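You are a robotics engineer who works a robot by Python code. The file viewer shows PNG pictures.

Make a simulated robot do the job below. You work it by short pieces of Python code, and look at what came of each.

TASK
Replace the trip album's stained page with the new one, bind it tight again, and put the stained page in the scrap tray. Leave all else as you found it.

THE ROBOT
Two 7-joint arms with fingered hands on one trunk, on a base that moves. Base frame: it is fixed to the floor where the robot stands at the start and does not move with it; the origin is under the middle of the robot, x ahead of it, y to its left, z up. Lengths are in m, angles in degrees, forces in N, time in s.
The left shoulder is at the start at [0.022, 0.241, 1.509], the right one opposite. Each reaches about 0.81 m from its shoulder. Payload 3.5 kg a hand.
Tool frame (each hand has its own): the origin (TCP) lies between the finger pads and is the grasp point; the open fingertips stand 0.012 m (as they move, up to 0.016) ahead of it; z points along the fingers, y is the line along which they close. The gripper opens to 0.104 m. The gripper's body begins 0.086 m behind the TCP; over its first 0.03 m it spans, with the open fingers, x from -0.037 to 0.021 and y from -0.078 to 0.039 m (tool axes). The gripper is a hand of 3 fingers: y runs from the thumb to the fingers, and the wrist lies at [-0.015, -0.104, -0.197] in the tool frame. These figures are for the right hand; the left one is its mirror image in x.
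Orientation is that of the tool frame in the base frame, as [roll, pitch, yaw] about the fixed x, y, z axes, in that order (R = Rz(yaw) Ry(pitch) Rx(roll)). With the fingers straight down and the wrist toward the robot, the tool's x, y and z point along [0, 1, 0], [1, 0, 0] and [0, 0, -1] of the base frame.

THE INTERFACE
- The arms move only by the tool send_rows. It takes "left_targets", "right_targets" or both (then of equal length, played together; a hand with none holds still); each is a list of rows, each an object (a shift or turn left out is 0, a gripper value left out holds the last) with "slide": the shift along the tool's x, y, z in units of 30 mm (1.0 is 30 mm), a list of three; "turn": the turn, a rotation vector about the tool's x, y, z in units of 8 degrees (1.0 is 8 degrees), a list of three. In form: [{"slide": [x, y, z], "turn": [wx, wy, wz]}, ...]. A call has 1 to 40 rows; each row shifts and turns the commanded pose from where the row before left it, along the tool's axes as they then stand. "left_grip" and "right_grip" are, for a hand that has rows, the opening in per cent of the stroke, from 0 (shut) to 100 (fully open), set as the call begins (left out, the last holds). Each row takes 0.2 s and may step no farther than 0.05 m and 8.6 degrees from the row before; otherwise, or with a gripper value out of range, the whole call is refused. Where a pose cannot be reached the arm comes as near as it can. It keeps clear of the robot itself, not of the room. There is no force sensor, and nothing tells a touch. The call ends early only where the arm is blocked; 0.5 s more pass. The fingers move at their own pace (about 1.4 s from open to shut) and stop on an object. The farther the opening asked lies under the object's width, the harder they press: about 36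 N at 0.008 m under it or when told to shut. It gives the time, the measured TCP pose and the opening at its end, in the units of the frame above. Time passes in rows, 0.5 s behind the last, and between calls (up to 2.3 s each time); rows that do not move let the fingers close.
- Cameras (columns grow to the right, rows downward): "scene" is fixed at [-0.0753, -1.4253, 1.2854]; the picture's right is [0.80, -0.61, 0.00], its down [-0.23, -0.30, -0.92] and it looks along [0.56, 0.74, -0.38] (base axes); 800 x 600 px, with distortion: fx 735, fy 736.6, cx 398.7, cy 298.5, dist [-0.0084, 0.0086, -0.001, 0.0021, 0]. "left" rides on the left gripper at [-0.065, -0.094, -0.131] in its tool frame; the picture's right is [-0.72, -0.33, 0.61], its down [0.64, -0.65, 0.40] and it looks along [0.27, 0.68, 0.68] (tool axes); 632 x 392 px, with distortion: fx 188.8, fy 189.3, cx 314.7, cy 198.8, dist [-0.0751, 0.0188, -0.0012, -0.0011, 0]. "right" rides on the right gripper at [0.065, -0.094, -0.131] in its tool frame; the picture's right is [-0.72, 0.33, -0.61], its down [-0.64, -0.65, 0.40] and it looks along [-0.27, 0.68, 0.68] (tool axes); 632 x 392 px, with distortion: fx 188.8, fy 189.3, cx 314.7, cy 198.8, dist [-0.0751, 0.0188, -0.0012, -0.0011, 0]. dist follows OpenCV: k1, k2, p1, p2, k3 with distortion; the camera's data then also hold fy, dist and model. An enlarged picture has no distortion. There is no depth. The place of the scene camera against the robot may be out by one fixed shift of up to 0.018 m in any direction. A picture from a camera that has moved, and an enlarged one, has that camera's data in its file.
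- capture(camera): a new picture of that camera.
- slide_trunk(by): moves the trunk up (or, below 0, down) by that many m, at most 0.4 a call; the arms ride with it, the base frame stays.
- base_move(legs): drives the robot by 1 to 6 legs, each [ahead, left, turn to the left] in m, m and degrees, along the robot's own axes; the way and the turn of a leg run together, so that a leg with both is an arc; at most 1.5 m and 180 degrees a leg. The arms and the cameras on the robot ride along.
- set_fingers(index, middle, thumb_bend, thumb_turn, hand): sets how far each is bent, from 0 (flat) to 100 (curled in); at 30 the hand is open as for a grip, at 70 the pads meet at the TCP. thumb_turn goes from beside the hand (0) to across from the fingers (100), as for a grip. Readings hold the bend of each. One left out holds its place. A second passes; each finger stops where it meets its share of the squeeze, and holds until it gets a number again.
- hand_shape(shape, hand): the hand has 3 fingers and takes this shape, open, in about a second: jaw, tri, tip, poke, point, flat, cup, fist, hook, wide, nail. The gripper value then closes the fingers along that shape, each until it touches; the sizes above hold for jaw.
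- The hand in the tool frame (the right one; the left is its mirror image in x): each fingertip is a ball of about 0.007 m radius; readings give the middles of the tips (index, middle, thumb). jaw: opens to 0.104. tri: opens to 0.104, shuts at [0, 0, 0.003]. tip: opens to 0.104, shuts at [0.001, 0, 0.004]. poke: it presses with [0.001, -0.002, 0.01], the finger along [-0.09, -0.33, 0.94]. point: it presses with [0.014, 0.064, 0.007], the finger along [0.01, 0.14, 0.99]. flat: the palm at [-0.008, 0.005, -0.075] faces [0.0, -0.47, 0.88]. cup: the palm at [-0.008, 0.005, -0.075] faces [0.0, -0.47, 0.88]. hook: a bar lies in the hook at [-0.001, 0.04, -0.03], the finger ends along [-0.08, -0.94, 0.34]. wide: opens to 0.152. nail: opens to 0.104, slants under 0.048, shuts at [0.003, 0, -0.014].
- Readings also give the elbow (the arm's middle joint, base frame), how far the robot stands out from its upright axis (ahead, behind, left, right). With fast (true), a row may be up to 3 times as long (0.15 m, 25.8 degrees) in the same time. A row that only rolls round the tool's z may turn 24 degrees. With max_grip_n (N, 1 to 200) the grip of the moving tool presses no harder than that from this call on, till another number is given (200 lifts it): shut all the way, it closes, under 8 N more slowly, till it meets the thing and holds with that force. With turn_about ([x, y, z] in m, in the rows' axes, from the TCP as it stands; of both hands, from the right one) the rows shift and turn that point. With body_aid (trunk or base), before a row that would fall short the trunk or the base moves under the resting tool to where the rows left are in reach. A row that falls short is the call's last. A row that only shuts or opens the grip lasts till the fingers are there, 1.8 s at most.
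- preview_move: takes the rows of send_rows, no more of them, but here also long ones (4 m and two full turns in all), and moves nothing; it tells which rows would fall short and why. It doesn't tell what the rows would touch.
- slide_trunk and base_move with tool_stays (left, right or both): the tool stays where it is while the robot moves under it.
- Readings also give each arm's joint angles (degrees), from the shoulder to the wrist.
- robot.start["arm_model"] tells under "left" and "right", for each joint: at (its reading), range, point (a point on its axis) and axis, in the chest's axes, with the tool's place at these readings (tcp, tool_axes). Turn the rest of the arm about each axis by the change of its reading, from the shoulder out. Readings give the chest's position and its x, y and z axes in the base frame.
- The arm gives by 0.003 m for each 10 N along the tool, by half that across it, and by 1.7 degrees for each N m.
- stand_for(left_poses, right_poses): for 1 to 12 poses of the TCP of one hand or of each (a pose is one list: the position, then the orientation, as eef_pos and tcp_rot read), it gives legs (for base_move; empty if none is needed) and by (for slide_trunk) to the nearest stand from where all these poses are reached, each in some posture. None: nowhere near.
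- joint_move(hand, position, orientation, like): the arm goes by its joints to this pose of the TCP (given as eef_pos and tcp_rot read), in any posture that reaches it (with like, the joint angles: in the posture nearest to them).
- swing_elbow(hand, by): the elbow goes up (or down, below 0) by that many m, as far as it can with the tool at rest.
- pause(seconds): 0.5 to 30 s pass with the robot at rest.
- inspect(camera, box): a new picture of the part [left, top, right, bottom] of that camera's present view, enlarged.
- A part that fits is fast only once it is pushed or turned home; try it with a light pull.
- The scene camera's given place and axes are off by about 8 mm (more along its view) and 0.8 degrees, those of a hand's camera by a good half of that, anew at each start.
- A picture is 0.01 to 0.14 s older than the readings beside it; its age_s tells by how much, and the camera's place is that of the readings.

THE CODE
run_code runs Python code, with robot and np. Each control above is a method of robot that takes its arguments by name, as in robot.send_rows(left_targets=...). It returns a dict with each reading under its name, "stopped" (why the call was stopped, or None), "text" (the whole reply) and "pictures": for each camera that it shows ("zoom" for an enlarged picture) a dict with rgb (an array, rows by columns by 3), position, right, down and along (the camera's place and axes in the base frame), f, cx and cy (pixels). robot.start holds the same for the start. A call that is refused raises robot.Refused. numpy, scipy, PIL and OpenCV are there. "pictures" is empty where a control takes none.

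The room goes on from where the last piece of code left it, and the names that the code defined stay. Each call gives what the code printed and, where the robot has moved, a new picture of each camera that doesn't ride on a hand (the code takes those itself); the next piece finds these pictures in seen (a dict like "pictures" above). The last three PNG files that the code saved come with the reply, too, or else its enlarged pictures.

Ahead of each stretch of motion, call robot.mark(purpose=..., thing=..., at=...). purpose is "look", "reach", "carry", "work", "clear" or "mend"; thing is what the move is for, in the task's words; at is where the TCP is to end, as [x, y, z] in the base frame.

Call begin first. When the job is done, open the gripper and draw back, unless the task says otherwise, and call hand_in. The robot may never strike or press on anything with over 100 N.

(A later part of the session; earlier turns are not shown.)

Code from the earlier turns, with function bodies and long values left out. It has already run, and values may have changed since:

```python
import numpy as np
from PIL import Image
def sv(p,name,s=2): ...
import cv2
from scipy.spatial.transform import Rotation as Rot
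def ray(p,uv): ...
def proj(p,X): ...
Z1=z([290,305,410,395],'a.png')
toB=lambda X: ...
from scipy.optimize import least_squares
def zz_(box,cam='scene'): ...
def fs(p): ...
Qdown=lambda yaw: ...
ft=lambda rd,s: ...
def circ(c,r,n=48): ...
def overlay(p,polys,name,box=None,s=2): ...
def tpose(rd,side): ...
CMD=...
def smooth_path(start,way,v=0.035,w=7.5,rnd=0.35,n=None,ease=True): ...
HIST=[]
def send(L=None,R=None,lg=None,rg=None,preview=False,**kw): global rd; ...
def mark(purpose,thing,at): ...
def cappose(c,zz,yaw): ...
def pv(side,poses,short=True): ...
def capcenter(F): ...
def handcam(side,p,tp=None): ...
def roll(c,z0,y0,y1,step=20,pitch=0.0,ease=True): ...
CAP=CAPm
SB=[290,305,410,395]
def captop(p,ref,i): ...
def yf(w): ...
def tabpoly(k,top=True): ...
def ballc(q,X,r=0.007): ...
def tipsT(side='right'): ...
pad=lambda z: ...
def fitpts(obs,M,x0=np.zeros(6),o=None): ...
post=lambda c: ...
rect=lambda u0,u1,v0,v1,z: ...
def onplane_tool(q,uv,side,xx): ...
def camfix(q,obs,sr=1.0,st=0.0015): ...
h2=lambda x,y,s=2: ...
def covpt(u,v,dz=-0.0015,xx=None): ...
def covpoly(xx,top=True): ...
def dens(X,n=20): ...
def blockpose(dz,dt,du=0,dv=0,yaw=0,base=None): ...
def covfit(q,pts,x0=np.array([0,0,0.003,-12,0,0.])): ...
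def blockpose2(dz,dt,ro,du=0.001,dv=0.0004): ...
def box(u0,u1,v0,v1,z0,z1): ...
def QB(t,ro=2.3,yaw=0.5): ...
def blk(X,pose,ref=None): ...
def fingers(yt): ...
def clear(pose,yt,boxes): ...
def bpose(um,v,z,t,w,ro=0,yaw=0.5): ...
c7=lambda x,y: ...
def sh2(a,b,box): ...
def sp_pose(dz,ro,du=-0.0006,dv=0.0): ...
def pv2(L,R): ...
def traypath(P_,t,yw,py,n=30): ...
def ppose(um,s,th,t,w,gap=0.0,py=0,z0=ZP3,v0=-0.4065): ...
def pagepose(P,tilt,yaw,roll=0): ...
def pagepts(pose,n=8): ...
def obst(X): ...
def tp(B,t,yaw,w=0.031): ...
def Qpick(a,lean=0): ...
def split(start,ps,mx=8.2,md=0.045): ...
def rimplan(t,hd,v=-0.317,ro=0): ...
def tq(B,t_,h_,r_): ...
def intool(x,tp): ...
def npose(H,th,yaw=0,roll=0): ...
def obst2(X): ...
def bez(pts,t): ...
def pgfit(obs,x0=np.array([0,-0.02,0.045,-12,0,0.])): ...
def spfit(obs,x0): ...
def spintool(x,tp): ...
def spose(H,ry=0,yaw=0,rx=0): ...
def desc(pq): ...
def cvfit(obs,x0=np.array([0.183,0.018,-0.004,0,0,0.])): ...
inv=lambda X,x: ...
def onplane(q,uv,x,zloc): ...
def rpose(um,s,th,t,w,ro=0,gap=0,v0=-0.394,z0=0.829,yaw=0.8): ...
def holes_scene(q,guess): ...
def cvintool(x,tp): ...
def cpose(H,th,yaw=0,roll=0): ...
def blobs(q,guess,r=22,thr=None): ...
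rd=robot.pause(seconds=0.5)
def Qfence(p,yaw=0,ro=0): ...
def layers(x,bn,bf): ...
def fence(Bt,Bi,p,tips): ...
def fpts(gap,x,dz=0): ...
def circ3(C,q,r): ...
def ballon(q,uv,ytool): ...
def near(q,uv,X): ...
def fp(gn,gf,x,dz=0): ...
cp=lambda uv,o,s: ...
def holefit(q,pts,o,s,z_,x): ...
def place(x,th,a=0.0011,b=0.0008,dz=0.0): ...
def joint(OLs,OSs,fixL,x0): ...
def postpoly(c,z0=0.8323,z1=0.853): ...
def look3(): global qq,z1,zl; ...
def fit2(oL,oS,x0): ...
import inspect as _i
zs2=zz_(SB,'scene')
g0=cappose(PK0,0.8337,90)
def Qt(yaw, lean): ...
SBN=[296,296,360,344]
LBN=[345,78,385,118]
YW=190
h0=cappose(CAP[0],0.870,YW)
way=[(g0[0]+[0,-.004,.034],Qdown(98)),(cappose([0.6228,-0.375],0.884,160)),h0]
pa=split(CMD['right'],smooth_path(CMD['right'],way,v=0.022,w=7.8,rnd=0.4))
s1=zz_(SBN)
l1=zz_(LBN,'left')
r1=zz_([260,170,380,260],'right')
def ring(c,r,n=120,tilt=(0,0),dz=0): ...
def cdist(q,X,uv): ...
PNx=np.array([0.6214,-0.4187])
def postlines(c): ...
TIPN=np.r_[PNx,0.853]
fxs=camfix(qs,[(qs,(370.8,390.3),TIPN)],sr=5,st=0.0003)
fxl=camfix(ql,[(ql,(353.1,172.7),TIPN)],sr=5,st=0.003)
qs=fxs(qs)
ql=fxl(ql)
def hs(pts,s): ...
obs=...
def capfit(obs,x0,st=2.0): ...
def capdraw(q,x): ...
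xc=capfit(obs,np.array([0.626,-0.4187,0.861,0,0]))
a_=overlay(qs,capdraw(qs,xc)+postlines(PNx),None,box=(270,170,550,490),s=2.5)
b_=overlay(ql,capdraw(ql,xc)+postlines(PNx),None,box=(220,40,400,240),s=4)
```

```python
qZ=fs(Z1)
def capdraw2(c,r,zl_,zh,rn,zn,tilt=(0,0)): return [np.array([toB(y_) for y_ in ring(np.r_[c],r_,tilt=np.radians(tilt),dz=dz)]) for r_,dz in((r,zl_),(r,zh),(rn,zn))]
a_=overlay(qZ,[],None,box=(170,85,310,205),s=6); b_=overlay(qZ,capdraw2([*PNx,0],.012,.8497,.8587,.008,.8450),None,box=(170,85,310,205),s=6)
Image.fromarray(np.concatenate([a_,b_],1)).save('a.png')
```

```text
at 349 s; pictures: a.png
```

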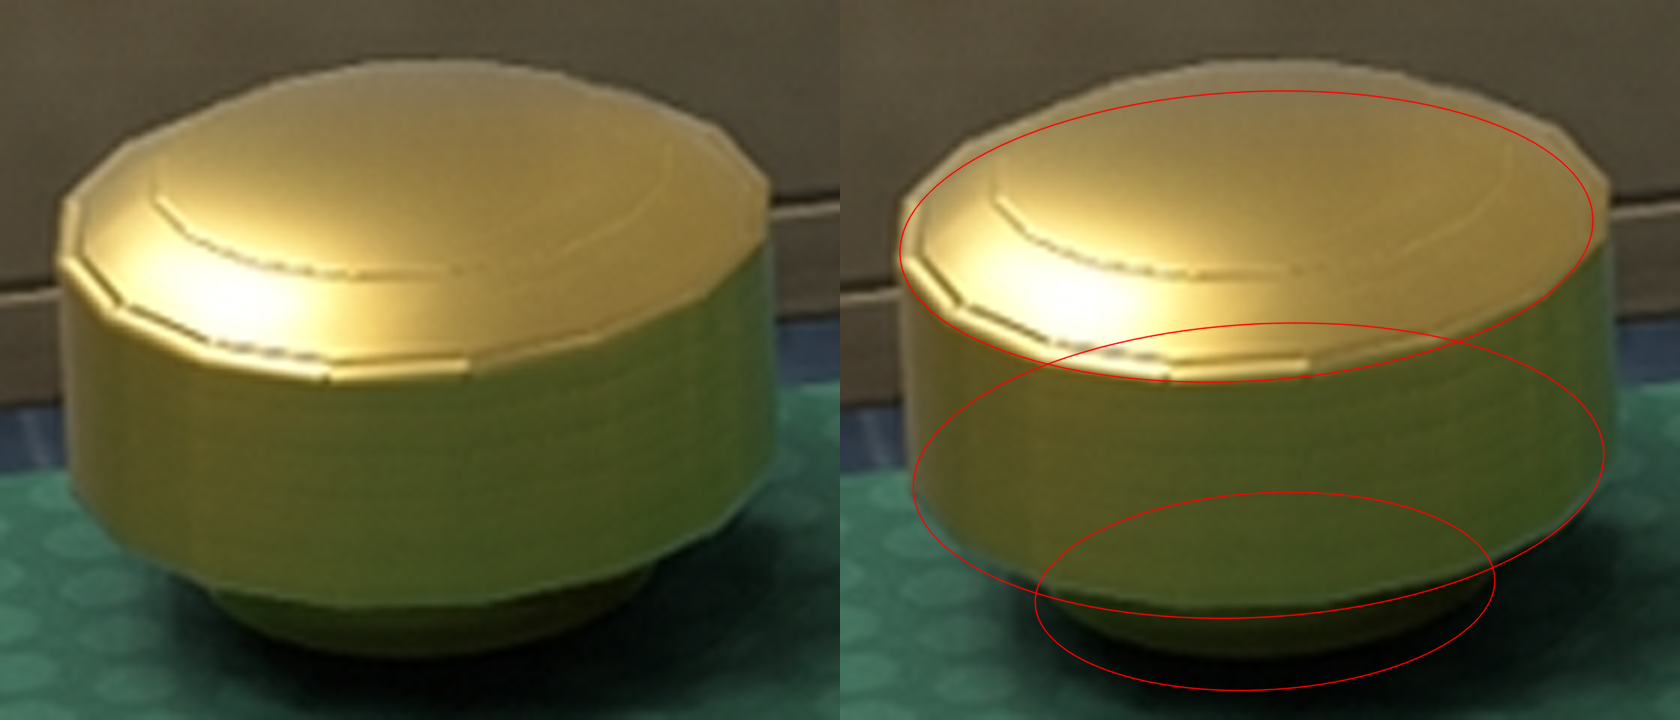

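```python
RC=.01225; HB=.0087
obs=[(qs,hs([(535,428),(600,427),(660,420),(705,408),(748,387)],1.5),RC,HB),
     (qs,hs([(562,544),(610,543),(660,535),(715,518),(755,496),(768,478)],1.5),RC,0),
     (qs,hs([(762,368)],1.5),RC,HB),
     (qs,hs([(560,570),(620,568),(680,554),(716,528)],1.5),.008,-.004),
     (ql,hs([(475,312),(497,346),(550,334),(610,306),(660,263),(707,162),(690,140)],2),RC,HB),
     (ql,hs([(522,399),(550,408),(600,402),(660,371),(698,333)],2),RC,0)]
def capdraw(q,x): return [np.array([toB(y_) for y_ in ring(x[:3],r_,tilt=np.radians(x[3:]),dz=dz)]) for r_,dz in((RC,0),(RC,HB),(.008,-.004))]
xc=capfit(obs,xc); print('offset mm',(xc[:2]-PNx)*1e3)
nb=xc[:3]+Rot.from_rotvec(np.radians([xc[3],xc[4],0])).apply([0,0,-.004]); print('neck bottom rel tip',(nb-TIPN)*1e3)
a_=overlay(qs,capdraw(qs,xc)+postlines(PNx),None,box=(270,170,550,490),s=2.5); b_=overlay(ql,capdraw(ql,xc)+postlines(PNx),None,box=(220,40,400,240),s=4)
Image.fromarray(np.concatenate([a_[:800],b_[:800]],1)).save('a.png')
P_,Q_=tpose(rd,'right'); print('cap in tool (measured pose)',Q_.T@(xc[:3]-P_)*1e3)
```

```text
[ 0.6259 -0.4176  0.8611 -1.427  -1.0989] [-1.4 -2.8 -2.1 -1.4 -0.1  2.6  2.2  1.1  0.1  0.1 -1.6 -1.4  3.9  1.6  0.9 -0.5  0.6  3.3 -2.1 -1.5 -1.6 -1.5 -1.8  1.2 -0.9 -0.4  0.2 -1.5 -0.7
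 -0.5]
offset mm [4.5338 1.0891]
neck bottom rel tip [4.6105 0.9895 4.1492]
cap in tool (measured pose) [-1.8893 -1.0606  8.0628]
at 349 s; pictures: a.png
```

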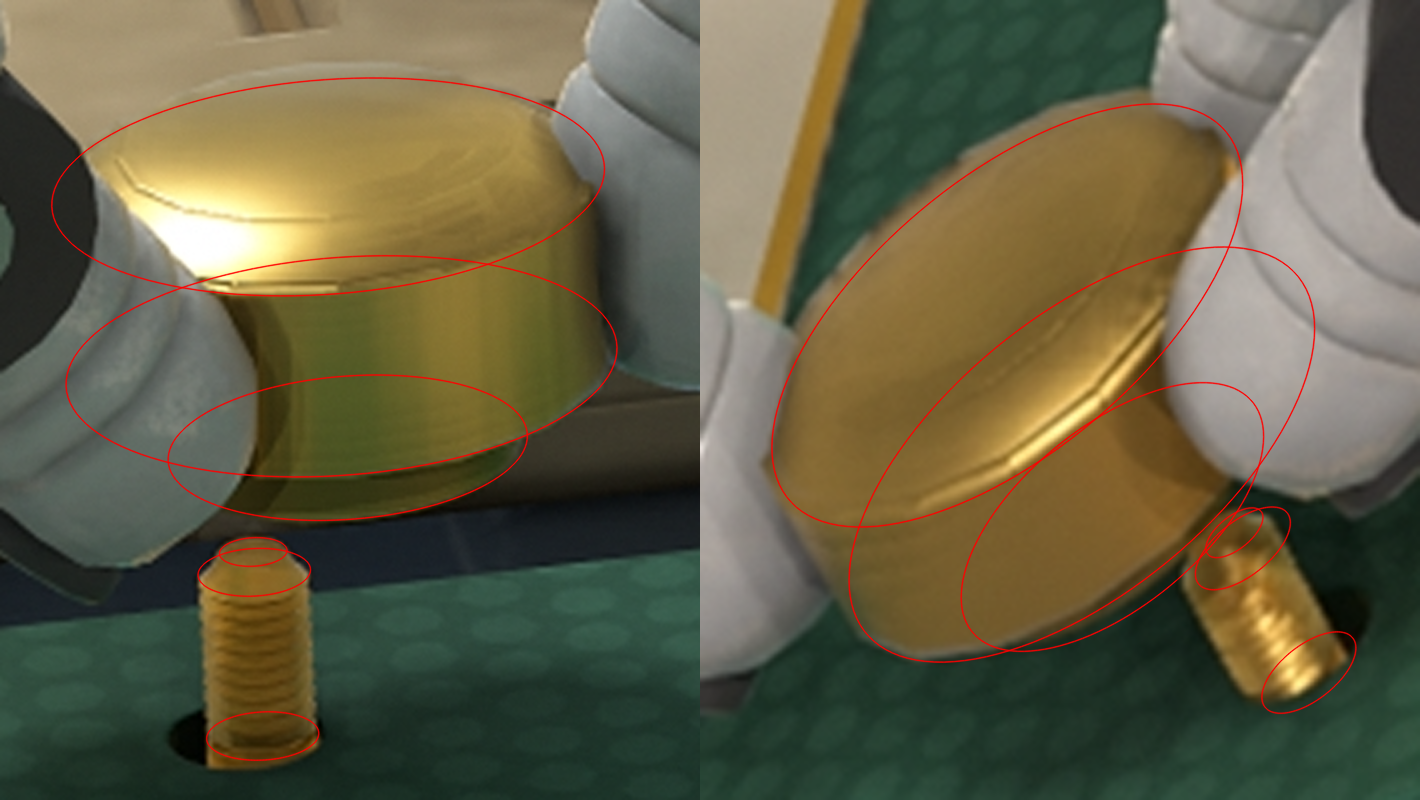

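```python
P0,Q0=CMD['right']; d=np.array([-.0047,-.0009,-.0022])
send(R=[(P0+d*[.6,.6,.3],Q0),(P0+d,Q0)])
s2=zz_(SBN); l2=zz_(LBN,'left')
print(sh2(s1,s2,(385,200,490,350)),sh2(l1,l2,(250,80,335,195)), sh2(l1,l2,(480,100,600,250)))
qs2=fxs(fs(s2)); ql2=fxl(handcam('left',l2))
xg=xc+np.r_[d,0,0]
a_=overlay(qs2,capdraw(qs2,xg)+postlines(PNx),None,box=(235,170,515,490),s=2.5); b_=overlay(ql2,capdraw(ql2,xg)+postlines(PNx),None,box=(240,40,420,240),s=4)
Image.fromarray(np.concatenate([a_[:800],b_[:800]],1)).save('a.png')
```

```text
right t 349.6 at [ 0.6212 -0.4194  0.8673] err mm [ 1.5  0.3 -0.5] deg [ 0.3  0.1 -0.1] w 0.016 q [79.4, 25.8, -123.1, 96.7, 112.6, -61.8, -113.7]
[-14.     8.08   0.75] [14.    1.61  0.75] [-0.02 -1.25  0.98]
at 350 s; pictures: scene, a.png
```

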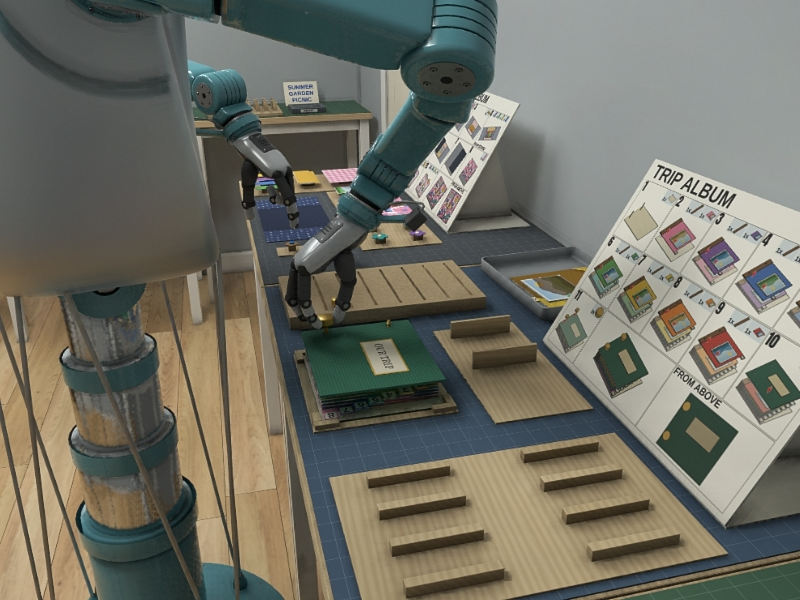

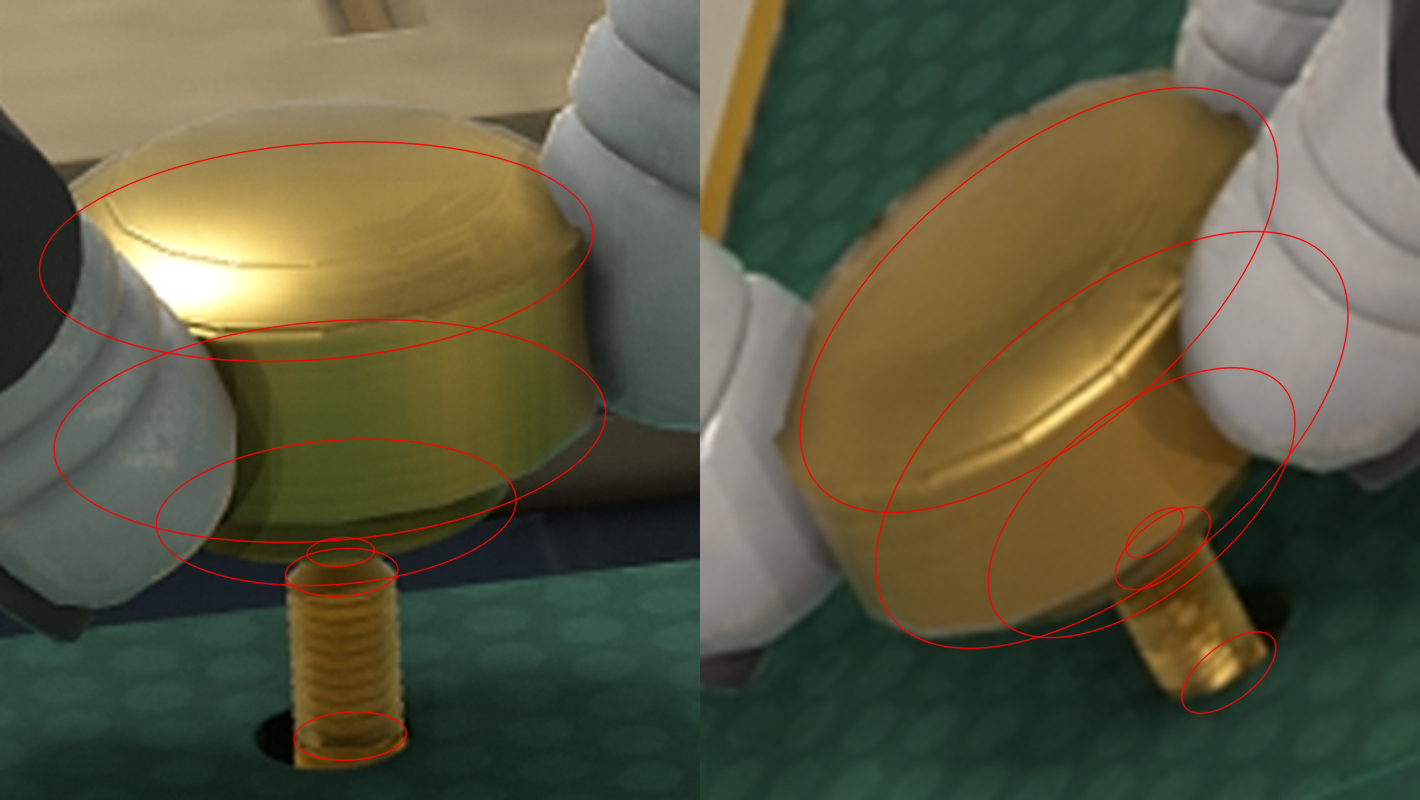

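```python
def mt(a,b,box,m=60):
    A_=cv2.cvtColor(a['rgb'],cv2.COLOR_RGB2GRAY).astype(np.float32);B_=cv2.cvtColor(b['rgb'],cv2.COLOR_RGB2GRAY).astype(np.float32)
    x0,y0,x1,y1=[int(k) for k in box]; X0,Y0=max(0,x0-m),max(0,y0-m)
    r=cv2.matchTemplate(B_[Y0:y1+m,X0:x1+m],A_[y0:y1,x0:x1],cv2.TM_CCOEFF_NORMED); j,i=np.unravel_index(r.argmax(),r.shape)
    sub=lambda a,b,c:0.5*(a-c)/(a-2*b+c)
    dx=sub(r[j,i-1],r[j,i],r[j,i+1]) if 0<i<r.shape[1]-1 else 0; dy=sub(r[j-1,i],r[j,i],r[j+1,i]) if 0<j<r.shape[0]-1 else 0
    return np.round([X0+i+dx-x0,Y0+j+dy-y0,r.max()],2)
def dmove(qs,ql,X,ds,dl):
    f_=lambda d:np.r_[proj(qs,toB(X+d))[0]-proj(qs,toB(X))[0]-ds[:2],proj(ql,toB(X+d))[0]-proj(ql,toB(X))[0]-dl[:2]]
    s=least_squares(f_,np.zeros(3),x_scale=1e-3); print('move mm',(s.x*1e3).round(2),'res',s.fun.round(1)); return s.x
ds=mt(s1,s2,(340,225,500,345)); dl=mt(l1,l2,(250,90,335,185)); bg=mt(l1,l2,(480,100,600,250)); bs=mt(s1,s2,(340,410,400,480)); print(ds,dl,bg,bs)
dm=dmove(qs,ql,xc[:3],ds-bs,dl-bg); print('neck rel tip',(nb+dm-TIPN)*1e3)
```

```text
[-41.18  17.88   0.99] [24.12 -5.93  0.97] [-0.02 -1.25  0.98] [-0.03  0.01  0.98]
move mm [-4.69 -0.33 -1.44] res [ 0.5 -0.4  1.1  0.1]
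neck rel tip [-0.0751  0.6627  2.7138]
at 350 s; pictures: none, as the robot has not moved
```

```python
P0,Q0=CMD['right']
send(R=[(P0+[0,-.0007,-.002],Q0),(P0+[0,-.0008,-.0045],Q0),(P0+[0,-.0008,-.007],Q0)])
s3=zz_(SBN); l3=zz_(LBN,'left')
ds=mt(s1,s3,(340,225,500,345),90); dl=mt(l1,l3,(250,90,335,185)); bg=mt(l1,l3,(480,100,600,250)); print(ds,dl,bg)
dm=dmove(qs,ql,xc[:3],ds,dl-bg); print('neck rel tip',(nb+dm-TIPN)*1e3)
print(ft(rd,'right'),capcenter(ft(rd,'right')))
qs2=fxs(fs(s3)); ql2=fxl(handcam('left',l3)); xg=xc+np.r_[dm,0,0]
a_=overlay(qs2,capdraw(qs2,xg)+postlines(PNx),None,box=(235,190,515,510),s=2.5); b_=overlay(ql2,capdraw(ql2,xg)+postlines(PNx),None,box=(240,40,420,240),s=4)
Image.fromarray(np.concatenate([a_[:800],b_[:800]],1)).save('a.png')
```

```text
right t 350.5 at [ 0.6205 -0.4201  0.8615] err mm [0.8 0.3 0.7] deg [ 0.2  0.  -0.2] w 0.0167 q [78.5, 25.5, -123.1, 95.6, 112.3, -61.6, -114.3]
[-37.62  73.09   0.97] [37.81 18.84  0.96] [0.17 0.14 0.95]
move mm [-4.66 -0.95 -7.92] res [ 0.8 -0.6  1.7  0.2]
neck rel tip [-0.0492  0.0404 -3.7719]
[[ 0.0069  0.0127  0.0035]
 [-0.0112  0.0136  0.0042]
 [-0.0002 -0.0185  0.0032]] [-0.0028 -0.0008  0.0096]
at 351 s; pictures: scene, a.png
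```

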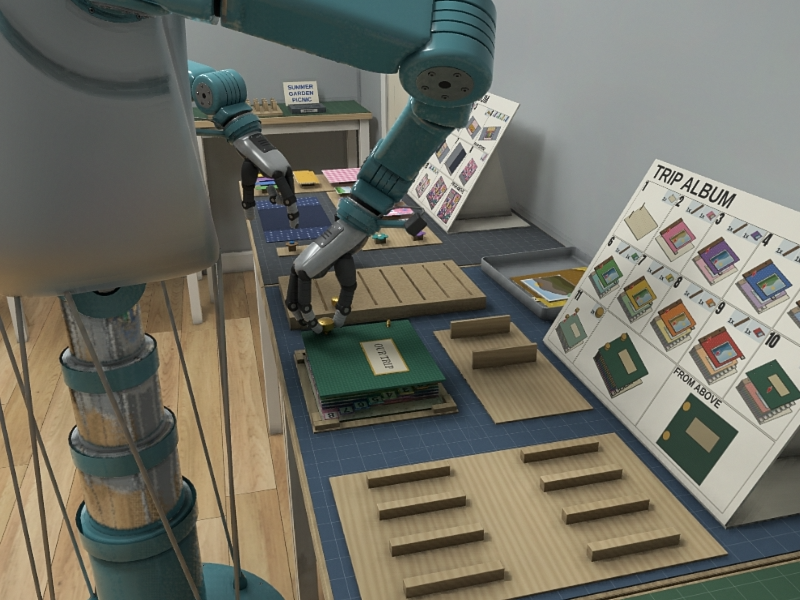

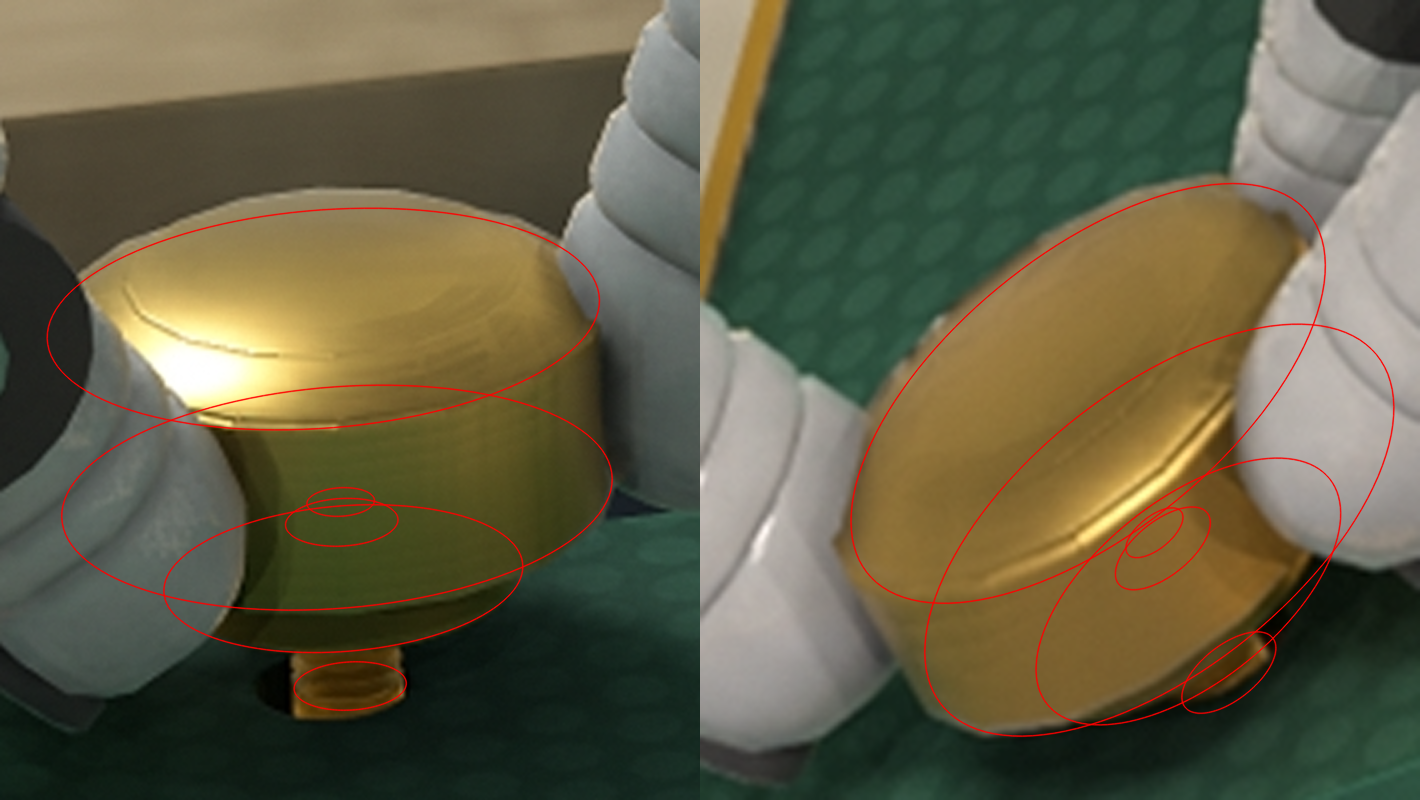

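```python
def axis_from(r):
    P_,Q_=tpose(r,'right'); cc=capcenter(ft(r,'right')); return (P_+Q_@np.array([cc[0],cc[1],0]))[:2],cc
for k in [28,29,32,33,36,37,39,40,43,44,46,47,49,50,55,57,59,61,63,len(HIST)-1]:
    c_,r=HIST[k]; ax,cc=axis_from(r); Q_=c_['right'][1]
    print(k,round(np.degrees(np.arctan2(Q_[1,1],Q_[0,1]))%360),ax.round(4),(cc*1e3).round(1),'err',((tpose(r,'right')[0]-c_['right'][0])*1e3).round(1))
```

```text
28 30 [ 0.6234 -0.4165] [-4.7  0.6  9. ] err [-0.8  2.2 -0.1]
29 244 [ 0.6208 -0.416 ] [-4.9  1.7  9.1] err [ 1.6 -1.6  0.2]
32 27 [ 0.6226 -0.4165] [-4.   0.2  9. ] err [-0.4  1.2  1.5]
33 263 [ 0.6229 -0.4169] [-4.4  3.3  8.8] err [2.8 0.6 0.6]
36 27 [ 0.6225 -0.4171] [-5.   1.1  9.4] err [-1.7  1.  -0.4]
37 263 [ 0.6212 -0.4167] [-5.1  2.6  9.1] err [ 1.6  0.  -0.1]
39 27 [ 0.6217 -0.4171] [-6.   0.1  9.6] err [-1.8  1.7 -0.7]
40 263 [ 0.6206 -0.4155] [-5.3  1.8  9.3] err [ 0.4  0.4 -1.4]
43 27 [ 0.6226 -0.4168] [-4.4  1.5  8.9] err [-1.4 -0.1 -0.6]
44 263 [ 0.6218 -0.4162] [-5.6  2.3  9.6] err [ 1.9  0.2 -1. ]
46 27 [ 0.6224 -0.4159] [-5.4  0.4  9.1] err [-1.1  2.2 -1.2]
47 263 [ 0.62   -0.4165] [-6.8  1.7  9.9] err [ 1.3 -0.8 -2. ]
49 27 [ 0.6221 -0.417 ] [-4.2 -0.4  9.4] err [-0.4  0.9 -1.7]
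50 263 [ 0.6218 -0.4156] [-4.3  0.8  9.5] err [ 1.  -0.5 -0.3]
55 260 [ 0.7111 -0.4163] [-2.8  1.7  9.2] err [0.  0.7 0. ]
57 260 [ 0.7113 -0.4162] [-3.6  0.9  9.4] err [ 0.8 -0.1 -0.8]
59 260 [ 0.7123 -0.4171] [-3.8  1.8  8.9] err [ 2.3 -0.2 -0.7]
61 260 [ 0.712  -0.4175] [-3.6  0.8  9. ] err [ 1.6 -1.6 -2.1]
63 263 [ 0.7101 -0.4151] [-3.3  0.9  9.7] err [-0.6  1.2 -1.4]
131 190 [ 0.6208 -0.4172] [-2.8 -0.8  9.6] err [0.8 0.3 0.7]
at 351 s; pictures: none, as the robot has not moved
```

```python
CAP[0]=np.array([0.6212,-0.4169]); OFF=np.array([-0.003,0.,0.])
P0,Q0=CMD['right']
ps=roll(CAP[0],0.8606,YW,27,step=19,pitch=0.0012)
e0=P0-cappose(CAP[0],0.8606,YW)[0]; n_=len(ps)
ps=[(P_+e0*max(0,1-(k+1)/6),Q_) for k,(P_,Q_) in enumerate(ps)]
print(e0*1e3,pv('right',split(CMD['right'],ps)))
rA=zz_([260,170,380,260],'right')
mark('work','near screw cap',ps[-1][0])
try: send(R=ps)
except robot.Refused as e:
    print(e); send(R=ps,fast=True)
print(ft(rd,'right'),capcenter(ft(rd,'right')),axis_from(rd)[0])
rB=zz_([260,170,380,260],'right'); s4=zz_(SB)
Image.fromarray(np.concatenate([rA['rgb'],rB['rgb']],1)).save('b.png')
Image.fromarray(np.concatenate([Z1['rgb'][30:260,110:400],s4['rgb'][30:260,110:400]],1)).resize((1450,575),Image.LANCZOS).save('a.png')
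print(captop(s4,Z1,0))
```

```text
[-2.0284 -0.6188  0.2   ] every row is in reach
right t 353.1 at [ 0.6187 -0.415   0.861 ] err mm [-1.1 -0.8  0.9] deg [0.2 0.  0. ] w 0.0172 q [11.2, 43.4, -70.7, 129.9, -13.8, -76.3, 71.2]
[[ 0.0051  0.0144  0.0039]
 [-0.0112  0.0136  0.0036]
 [-0.0008 -0.0175  0.0038]] [-0.0024 -0.      0.0092] [ 0.6198 -0.4171]
[ -4.31 -11.13   0.44]
at 353 s; pictures: scene, b.png, a.png
```

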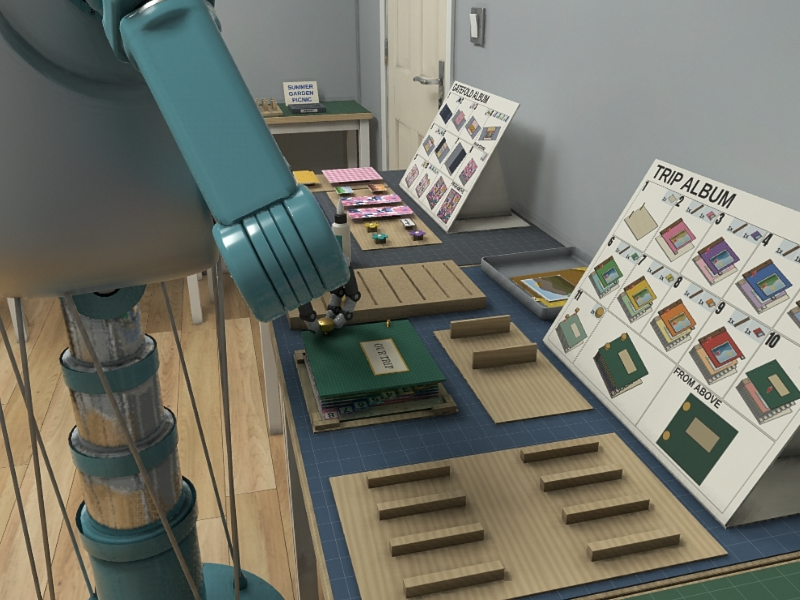

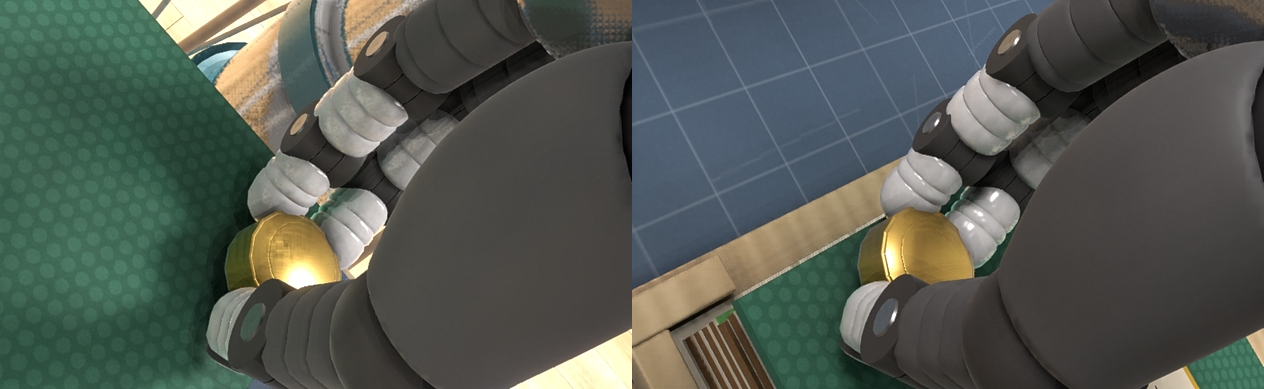

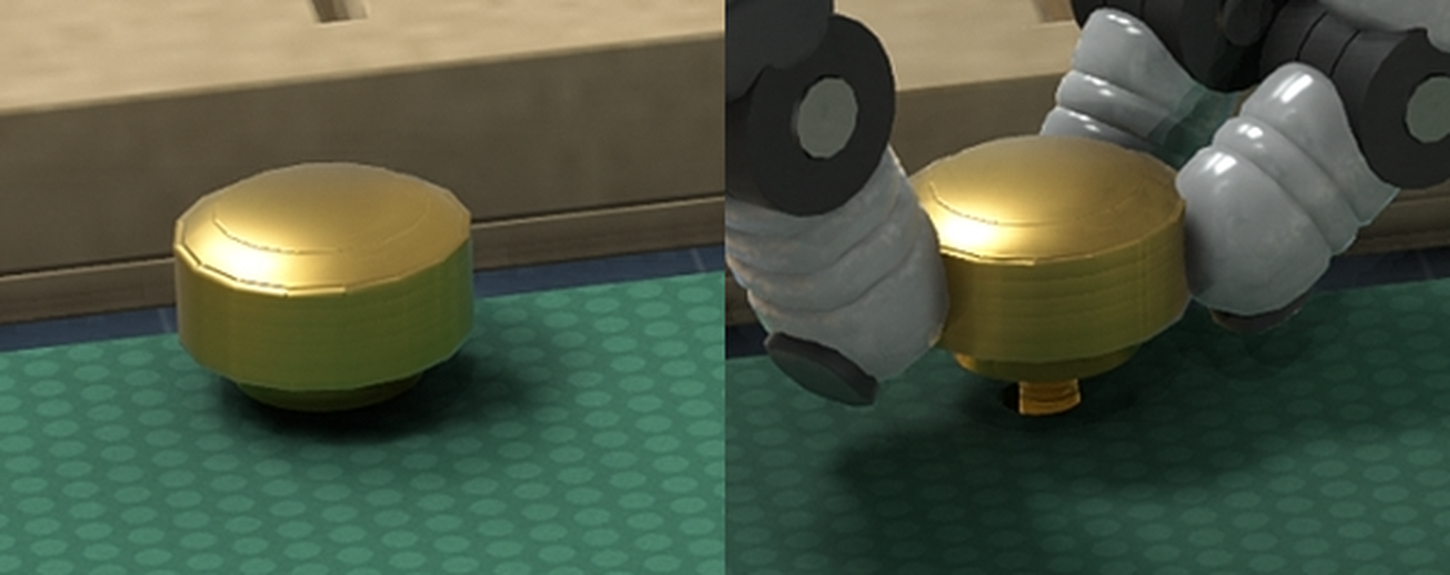

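```python
def snd(**kw):
    try: return send(**kw)
    except robot.Refused as e:
        print('refused',str(e)[:120]); return send(fast=True,**kw)
def back(i,yfrom,yto,zz,thing,grip=30):
    ps=roll(CAP[i],zz,yfrom,yto,step=22)
    mark('reach',thing,ps[-1][0]); snd(R=[cappose(CAP[i],zz,yfrom)]+ps,rg=grip)
def stroke(i,y0,y1,zz,thing,grip=14.5,pitch=0.0008,step=21,**kw):
    ps=roll(CAP[i],zz,y0,y1,step=step,pitch=pitch)
    mark('work',thing,ps[-1][0]); snd(R=[CMD['right']]+ps,rg=grip,**kw)
    print('   ',ft(rd,'right').ravel(),capcenter(ft(rd,'right')),axis_from(rd)[0])
CB=[(215,112,272,172),(632,66,690,126)]
def caph(i,s=None):
    s=s or zz_(SB); d=mt(Z1,s,CB[i],m=22); print('cap',i,'shift px',d,'above tight mm %.2f'%(-d[1]*.235)); return s
caph(0,s4)
back(0,27,263,0.8598,'near screw cap')
s5=caph(0)
stroke(0,263,27,0.8598,'near screw cap')
s6=caph(0)
Image.fromarray(np.concatenate([q_['rgb'][30:260,130:360] for q_ in (s4,s5,s6)],1)).resize((1552,517),Image.LANCZOS).save('a.png')
print(mt(s4,s6,(215,100,272,172),m=12))
```

```text
cap 0 shift px [ -6.86 -12.37   0.95] above tight mm 2.91
right t 357.1 at [ 0.6241 -0.417   0.8583] err mm [-0.1  0.2 -1.5] deg [-0.2 -0.1  0.1] w 0.0318 q [73.3, 10.7, -120.5, 98.7, 82.8, -92.9, -148.7]
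cap 0 shift px [-18.23  22.     0.68] above tight mm -5.17
right t 361.1 at [ 0.6192 -0.4136  0.8593] err mm [-0.7  0.6  0. ] deg [ 0.2  0.  -0.5] w 0.0176 q [0.2, 39.1, -58.3, 129.7, -15.2, -74.2, 61.6]
    [ 0.0078  0.014   0.0029 -0.0114  0.0163  0.0037  0.0005 -0.0156  0.0037] [-0.0034  0.0018  0.0095] [ 0.6223 -0.4158]
cap 0 shift px [ -4.19 -11.81   0.96] above tight mm 2.78
[5.14 1.11 0.99]
at 361 s; pictures: scene, a.png
```

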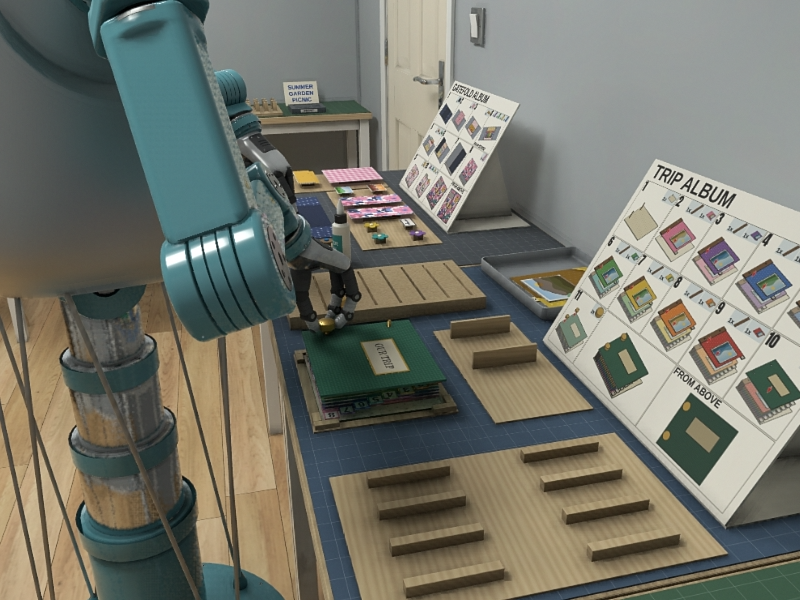

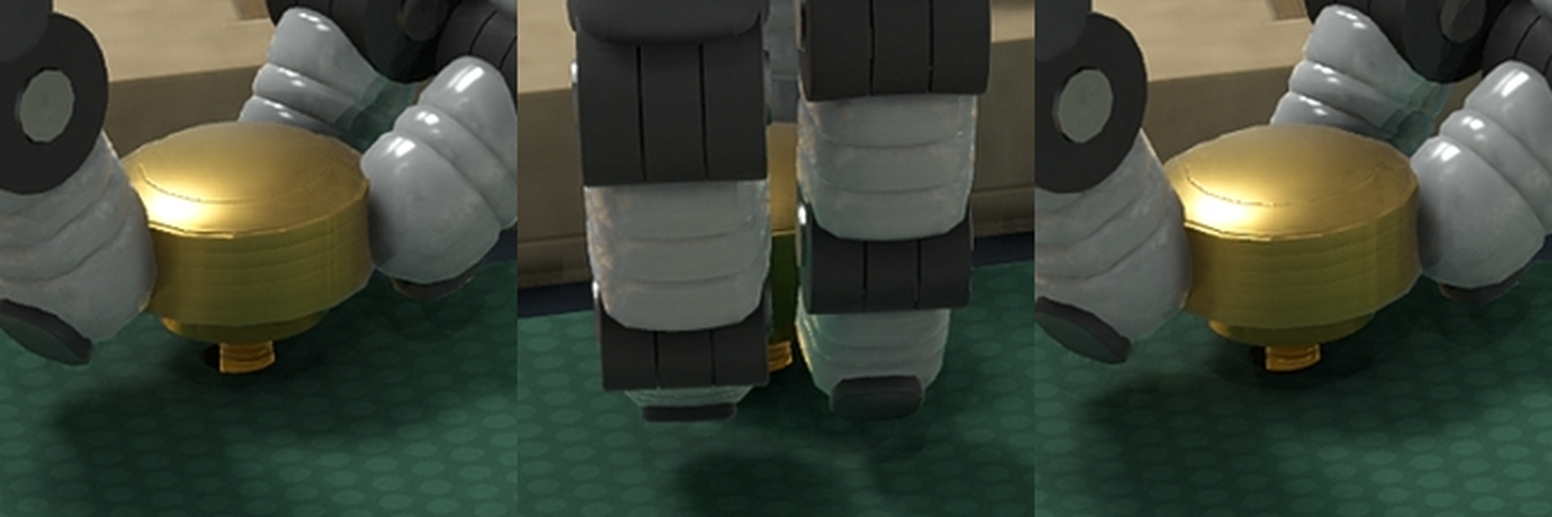

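```python
for nm,bx in (('corner',(70,165,110,215)),('label',(462,232,520,280)),('post',(222,186,262,202)),('farpost',(640,80,680,140)),('jig',(20,290,95,400)),('cap',(215,100,272,172)),('neck',(205,160,275,183))):
    print(nm,mt(s4,s6,bx,m=9))
Image.fromarray(np.concatenate([q_['rgb'][70:220,170:320] for q_ in (s4,s6)],1)).resize((1500,750),Image.LANCZOS).save('a.png')
```

```text
corner [ 4.98 -1.19  0.99]
label [ 4.24 -0.75  0.99]
post [ 5.08 -1.04  0.96]
farpost [ 5.23 -0.36  0.97]
jig [0.06 0.01 0.99]
cap [5.14 1.11 0.99]
neck [5.21 1.14 0.97]
at 361 s; pictures: a.png
```

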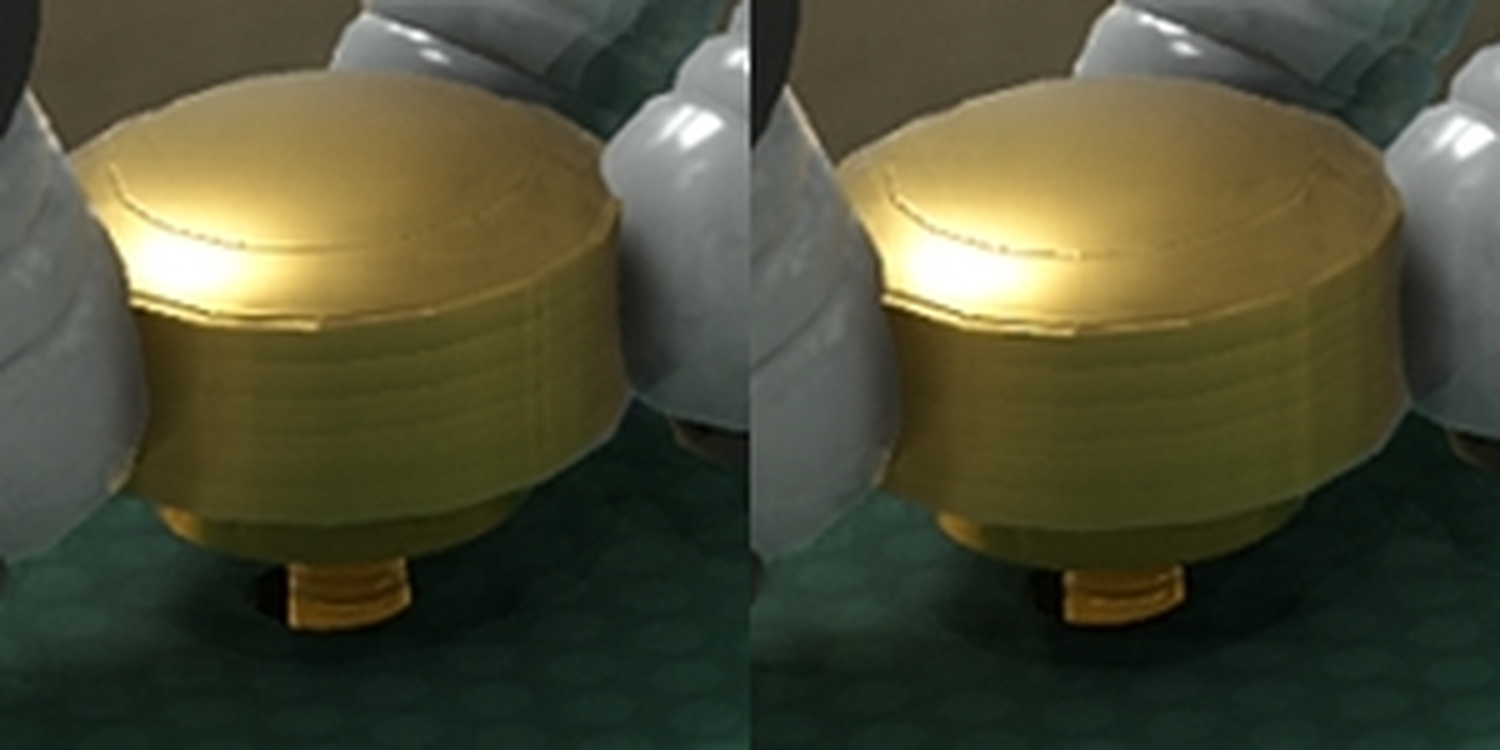

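```python
def rel0(sa,sb):
    c=mt(sa,sb,(215,104,272,174),m=9); k=(mt(sa,sb,(70,165,110,215),m=9)*0.6+mt(sa,sb,(462,232,520,280),m=9)*0.4); print('cap',c,'cover',k.round(2),'down mm %.2f'%((c[1]-k[1])*.235)); return (c[1]-k[1])*.235
zz=0.8593; sp=s6; SS=[s6]
for k in range(3):
    back(0,27,263,zz,'near screw cap'); stroke(0,263,27,zz,'near screw cap'); zz-=0.00052
    s_=caph(0); rel0(sp,s_); sp=s_; SS.append(s_)
Image.fromarray(np.concatenate([q_['rgb'][70:220,170:320] for q_ in SS+[Z1]],1)).resize((1875,375),Image.LANCZOS).save('a.png')
```

```text
right t 365.0 at [ 0.6235 -0.4186  0.8596] err mm [-0.6 -1.3  0.3] deg [ 0.3 -0.1 -0.1] w 0.0308 q [70.7, 12.2, -117.4, 98.8, 80.3, -95.5, -149.1]
right t 369.0 at [ 0.6189 -0.4143  0.8587] err mm [-0.9 -0.  -0.1] deg [ 0.  -0.1  0.1] w 0.0182 q [-0.7, 38.8, -57.5, 129.4, -15.4, -73.4, 60.5]
    [ 0.0061  0.015   0.0036 -0.0102  0.0169  0.0041  0.0005 -0.0162  0.0031] [-0.0037  0.0014  0.0098] [ 0.6219 -0.417 ]
cap 0 shift px [-1.97 -9.35  0.96] above tight mm 2.20
cap [-0.06  2.11  1.  ] cover [-0.56 -0.09  0.99] down mm 0.52
right t 372.9 at [ 0.6241 -0.4183  0.8596] err mm [-0.1 -1.1  0.8] deg [ 0.2 -0.   0.1] w 0.0305 q [70.3, 12.6, -116.9, 98.9, 79.8, -96.1, -149.4]
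right t 376.9 at [ 0.6187 -0.413   0.8603] err mm [-1.1  1.2  2. ] deg [ 0.4  0.1 -0.8] w 0.0173 q [-0.9, 38.5, -57.2, 129.7, -15.4, -74.0, 60.9]
    [ 0.0071  0.0117  0.0034 -0.0116  0.0155  0.0043  0.002  -0.0153  0.0017] [-0.0049  0.0008  0.0092] [ 0.6216 -0.4171]
cap 0 shift px [ 2.12 -8.4   0.96] above tight mm 1.97
cap [2.14 0.6  0.99] cover [ 1.01 -1.78  0.98] down mm 0.56
right t 380.9 at [ 0.6246 -0.4171  0.8597] err mm [0.5 0.2 1.4] deg [ 0.1 -0.   0.3] w 0.0326 q [70.1, 12.4, -116.8, 98.4, 79.7, -96.2, -149.6]
right t 384.9 at [ 0.6209 -0.4141  0.8602] err mm [1.1 0.1 2.5] deg [ 0.3 -0.1 -0.4] w 0.0159 q [-3.4, 37.3, -54.3, 129.4, -15.9, -72.8, 58.1]
    [ 0.0053  0.0124  0.0038 -0.0125  0.0164  0.0031  0.0006 -0.0173  0.0034] [-0.0069 -0.0001  0.0104] [ 0.6239 -0.4203]
cap 0 shift px [-3.76 -4.45  0.96] above tight mm 1.05
cap [-1.24  4.73  0.99] cover [-2.03  2.17  0.98] down mm 0.60
at 385 s; pictures: scene, a.png
```

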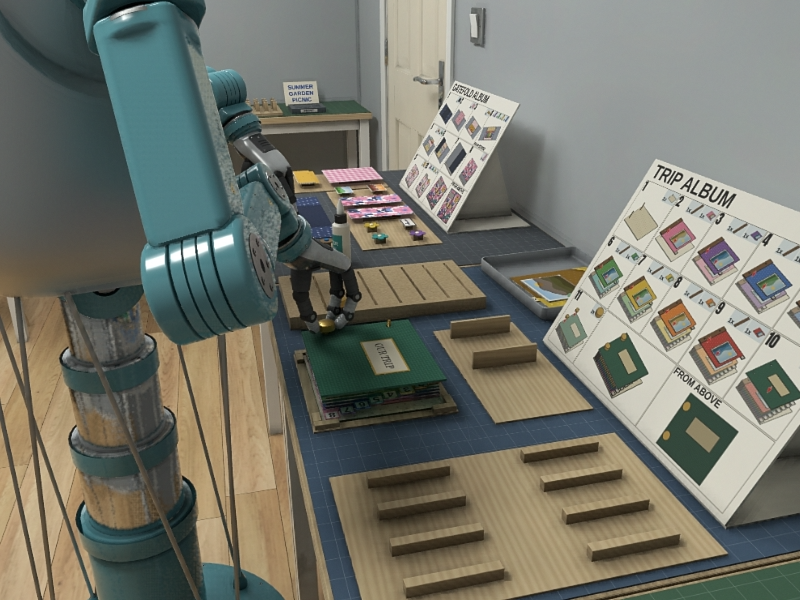

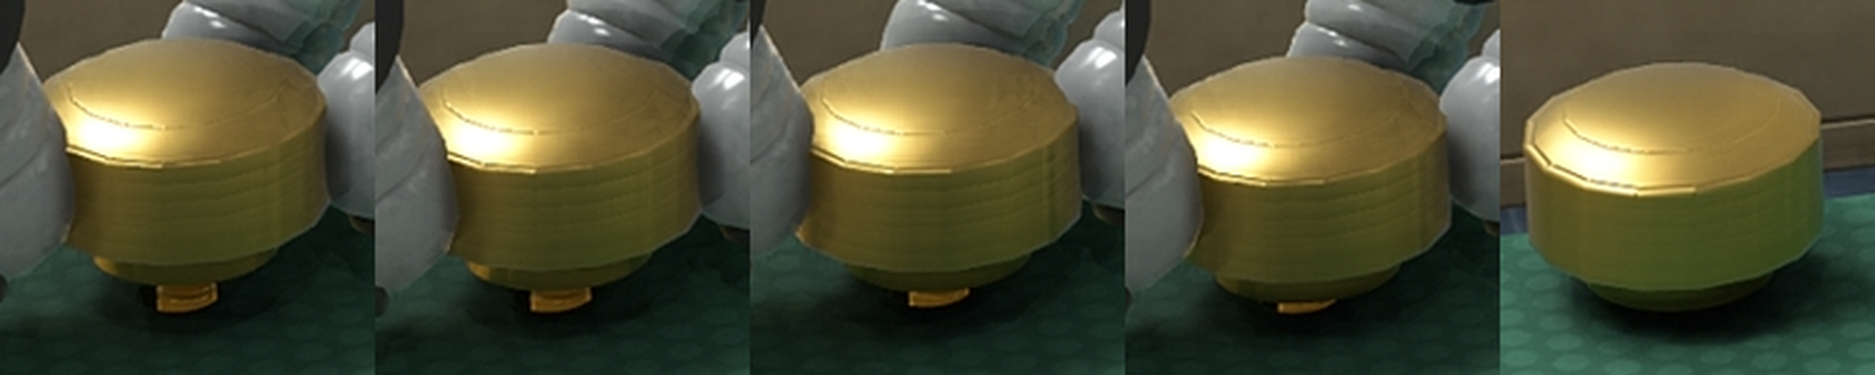

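```python
rC=zz_([260,170,380,260],'right')
Image.fromarray(np.concatenate([rB['rgb'],rC['rgb']],1)).save('b.png')
s_=SS[-1]
for nm,bx in (('corner',(70,165,110,215)),('label',(462,232,520,280)),('backcover',(95,400,135,470)),('cap',(215,112,272,174)),('neck',(215,172,265,198))):
    print(nm,mt(Z1,s_,bx,m=14),mt(zs2,s_,bx,m=14))
print('far post now vs before',mt(zs2,s_,(222,146,258,176),m=3), mt(s6,s_,(640,80,680,140),m=9))
Image.fromarray(np.concatenate([q_['rgb'][70:220,170:320] for q_ in (s_,Z1)],1)).resize((1500,750),Image.LANCZOS).save('a.png')
```

```text
corner [-2.1   2.8   0.91] [ 2.73 -0.91  0.98]
label [-1.52  2.5   0.99] [ 3.04 -1.6   0.99]
backcover [ 0.03 -4.08  0.9 ] [3.95 1.05 0.96]
cap [-3.77 -4.45  0.96] [-14.    11.78  -0.03]
neck [14.   -6.54  0.89] [2.31 5.04 0.44]
far post now vs before [-3.    0.98 -0.26] [-2.11 -0.67  0.97]
at 385 s; pictures: b.png, a.png
```

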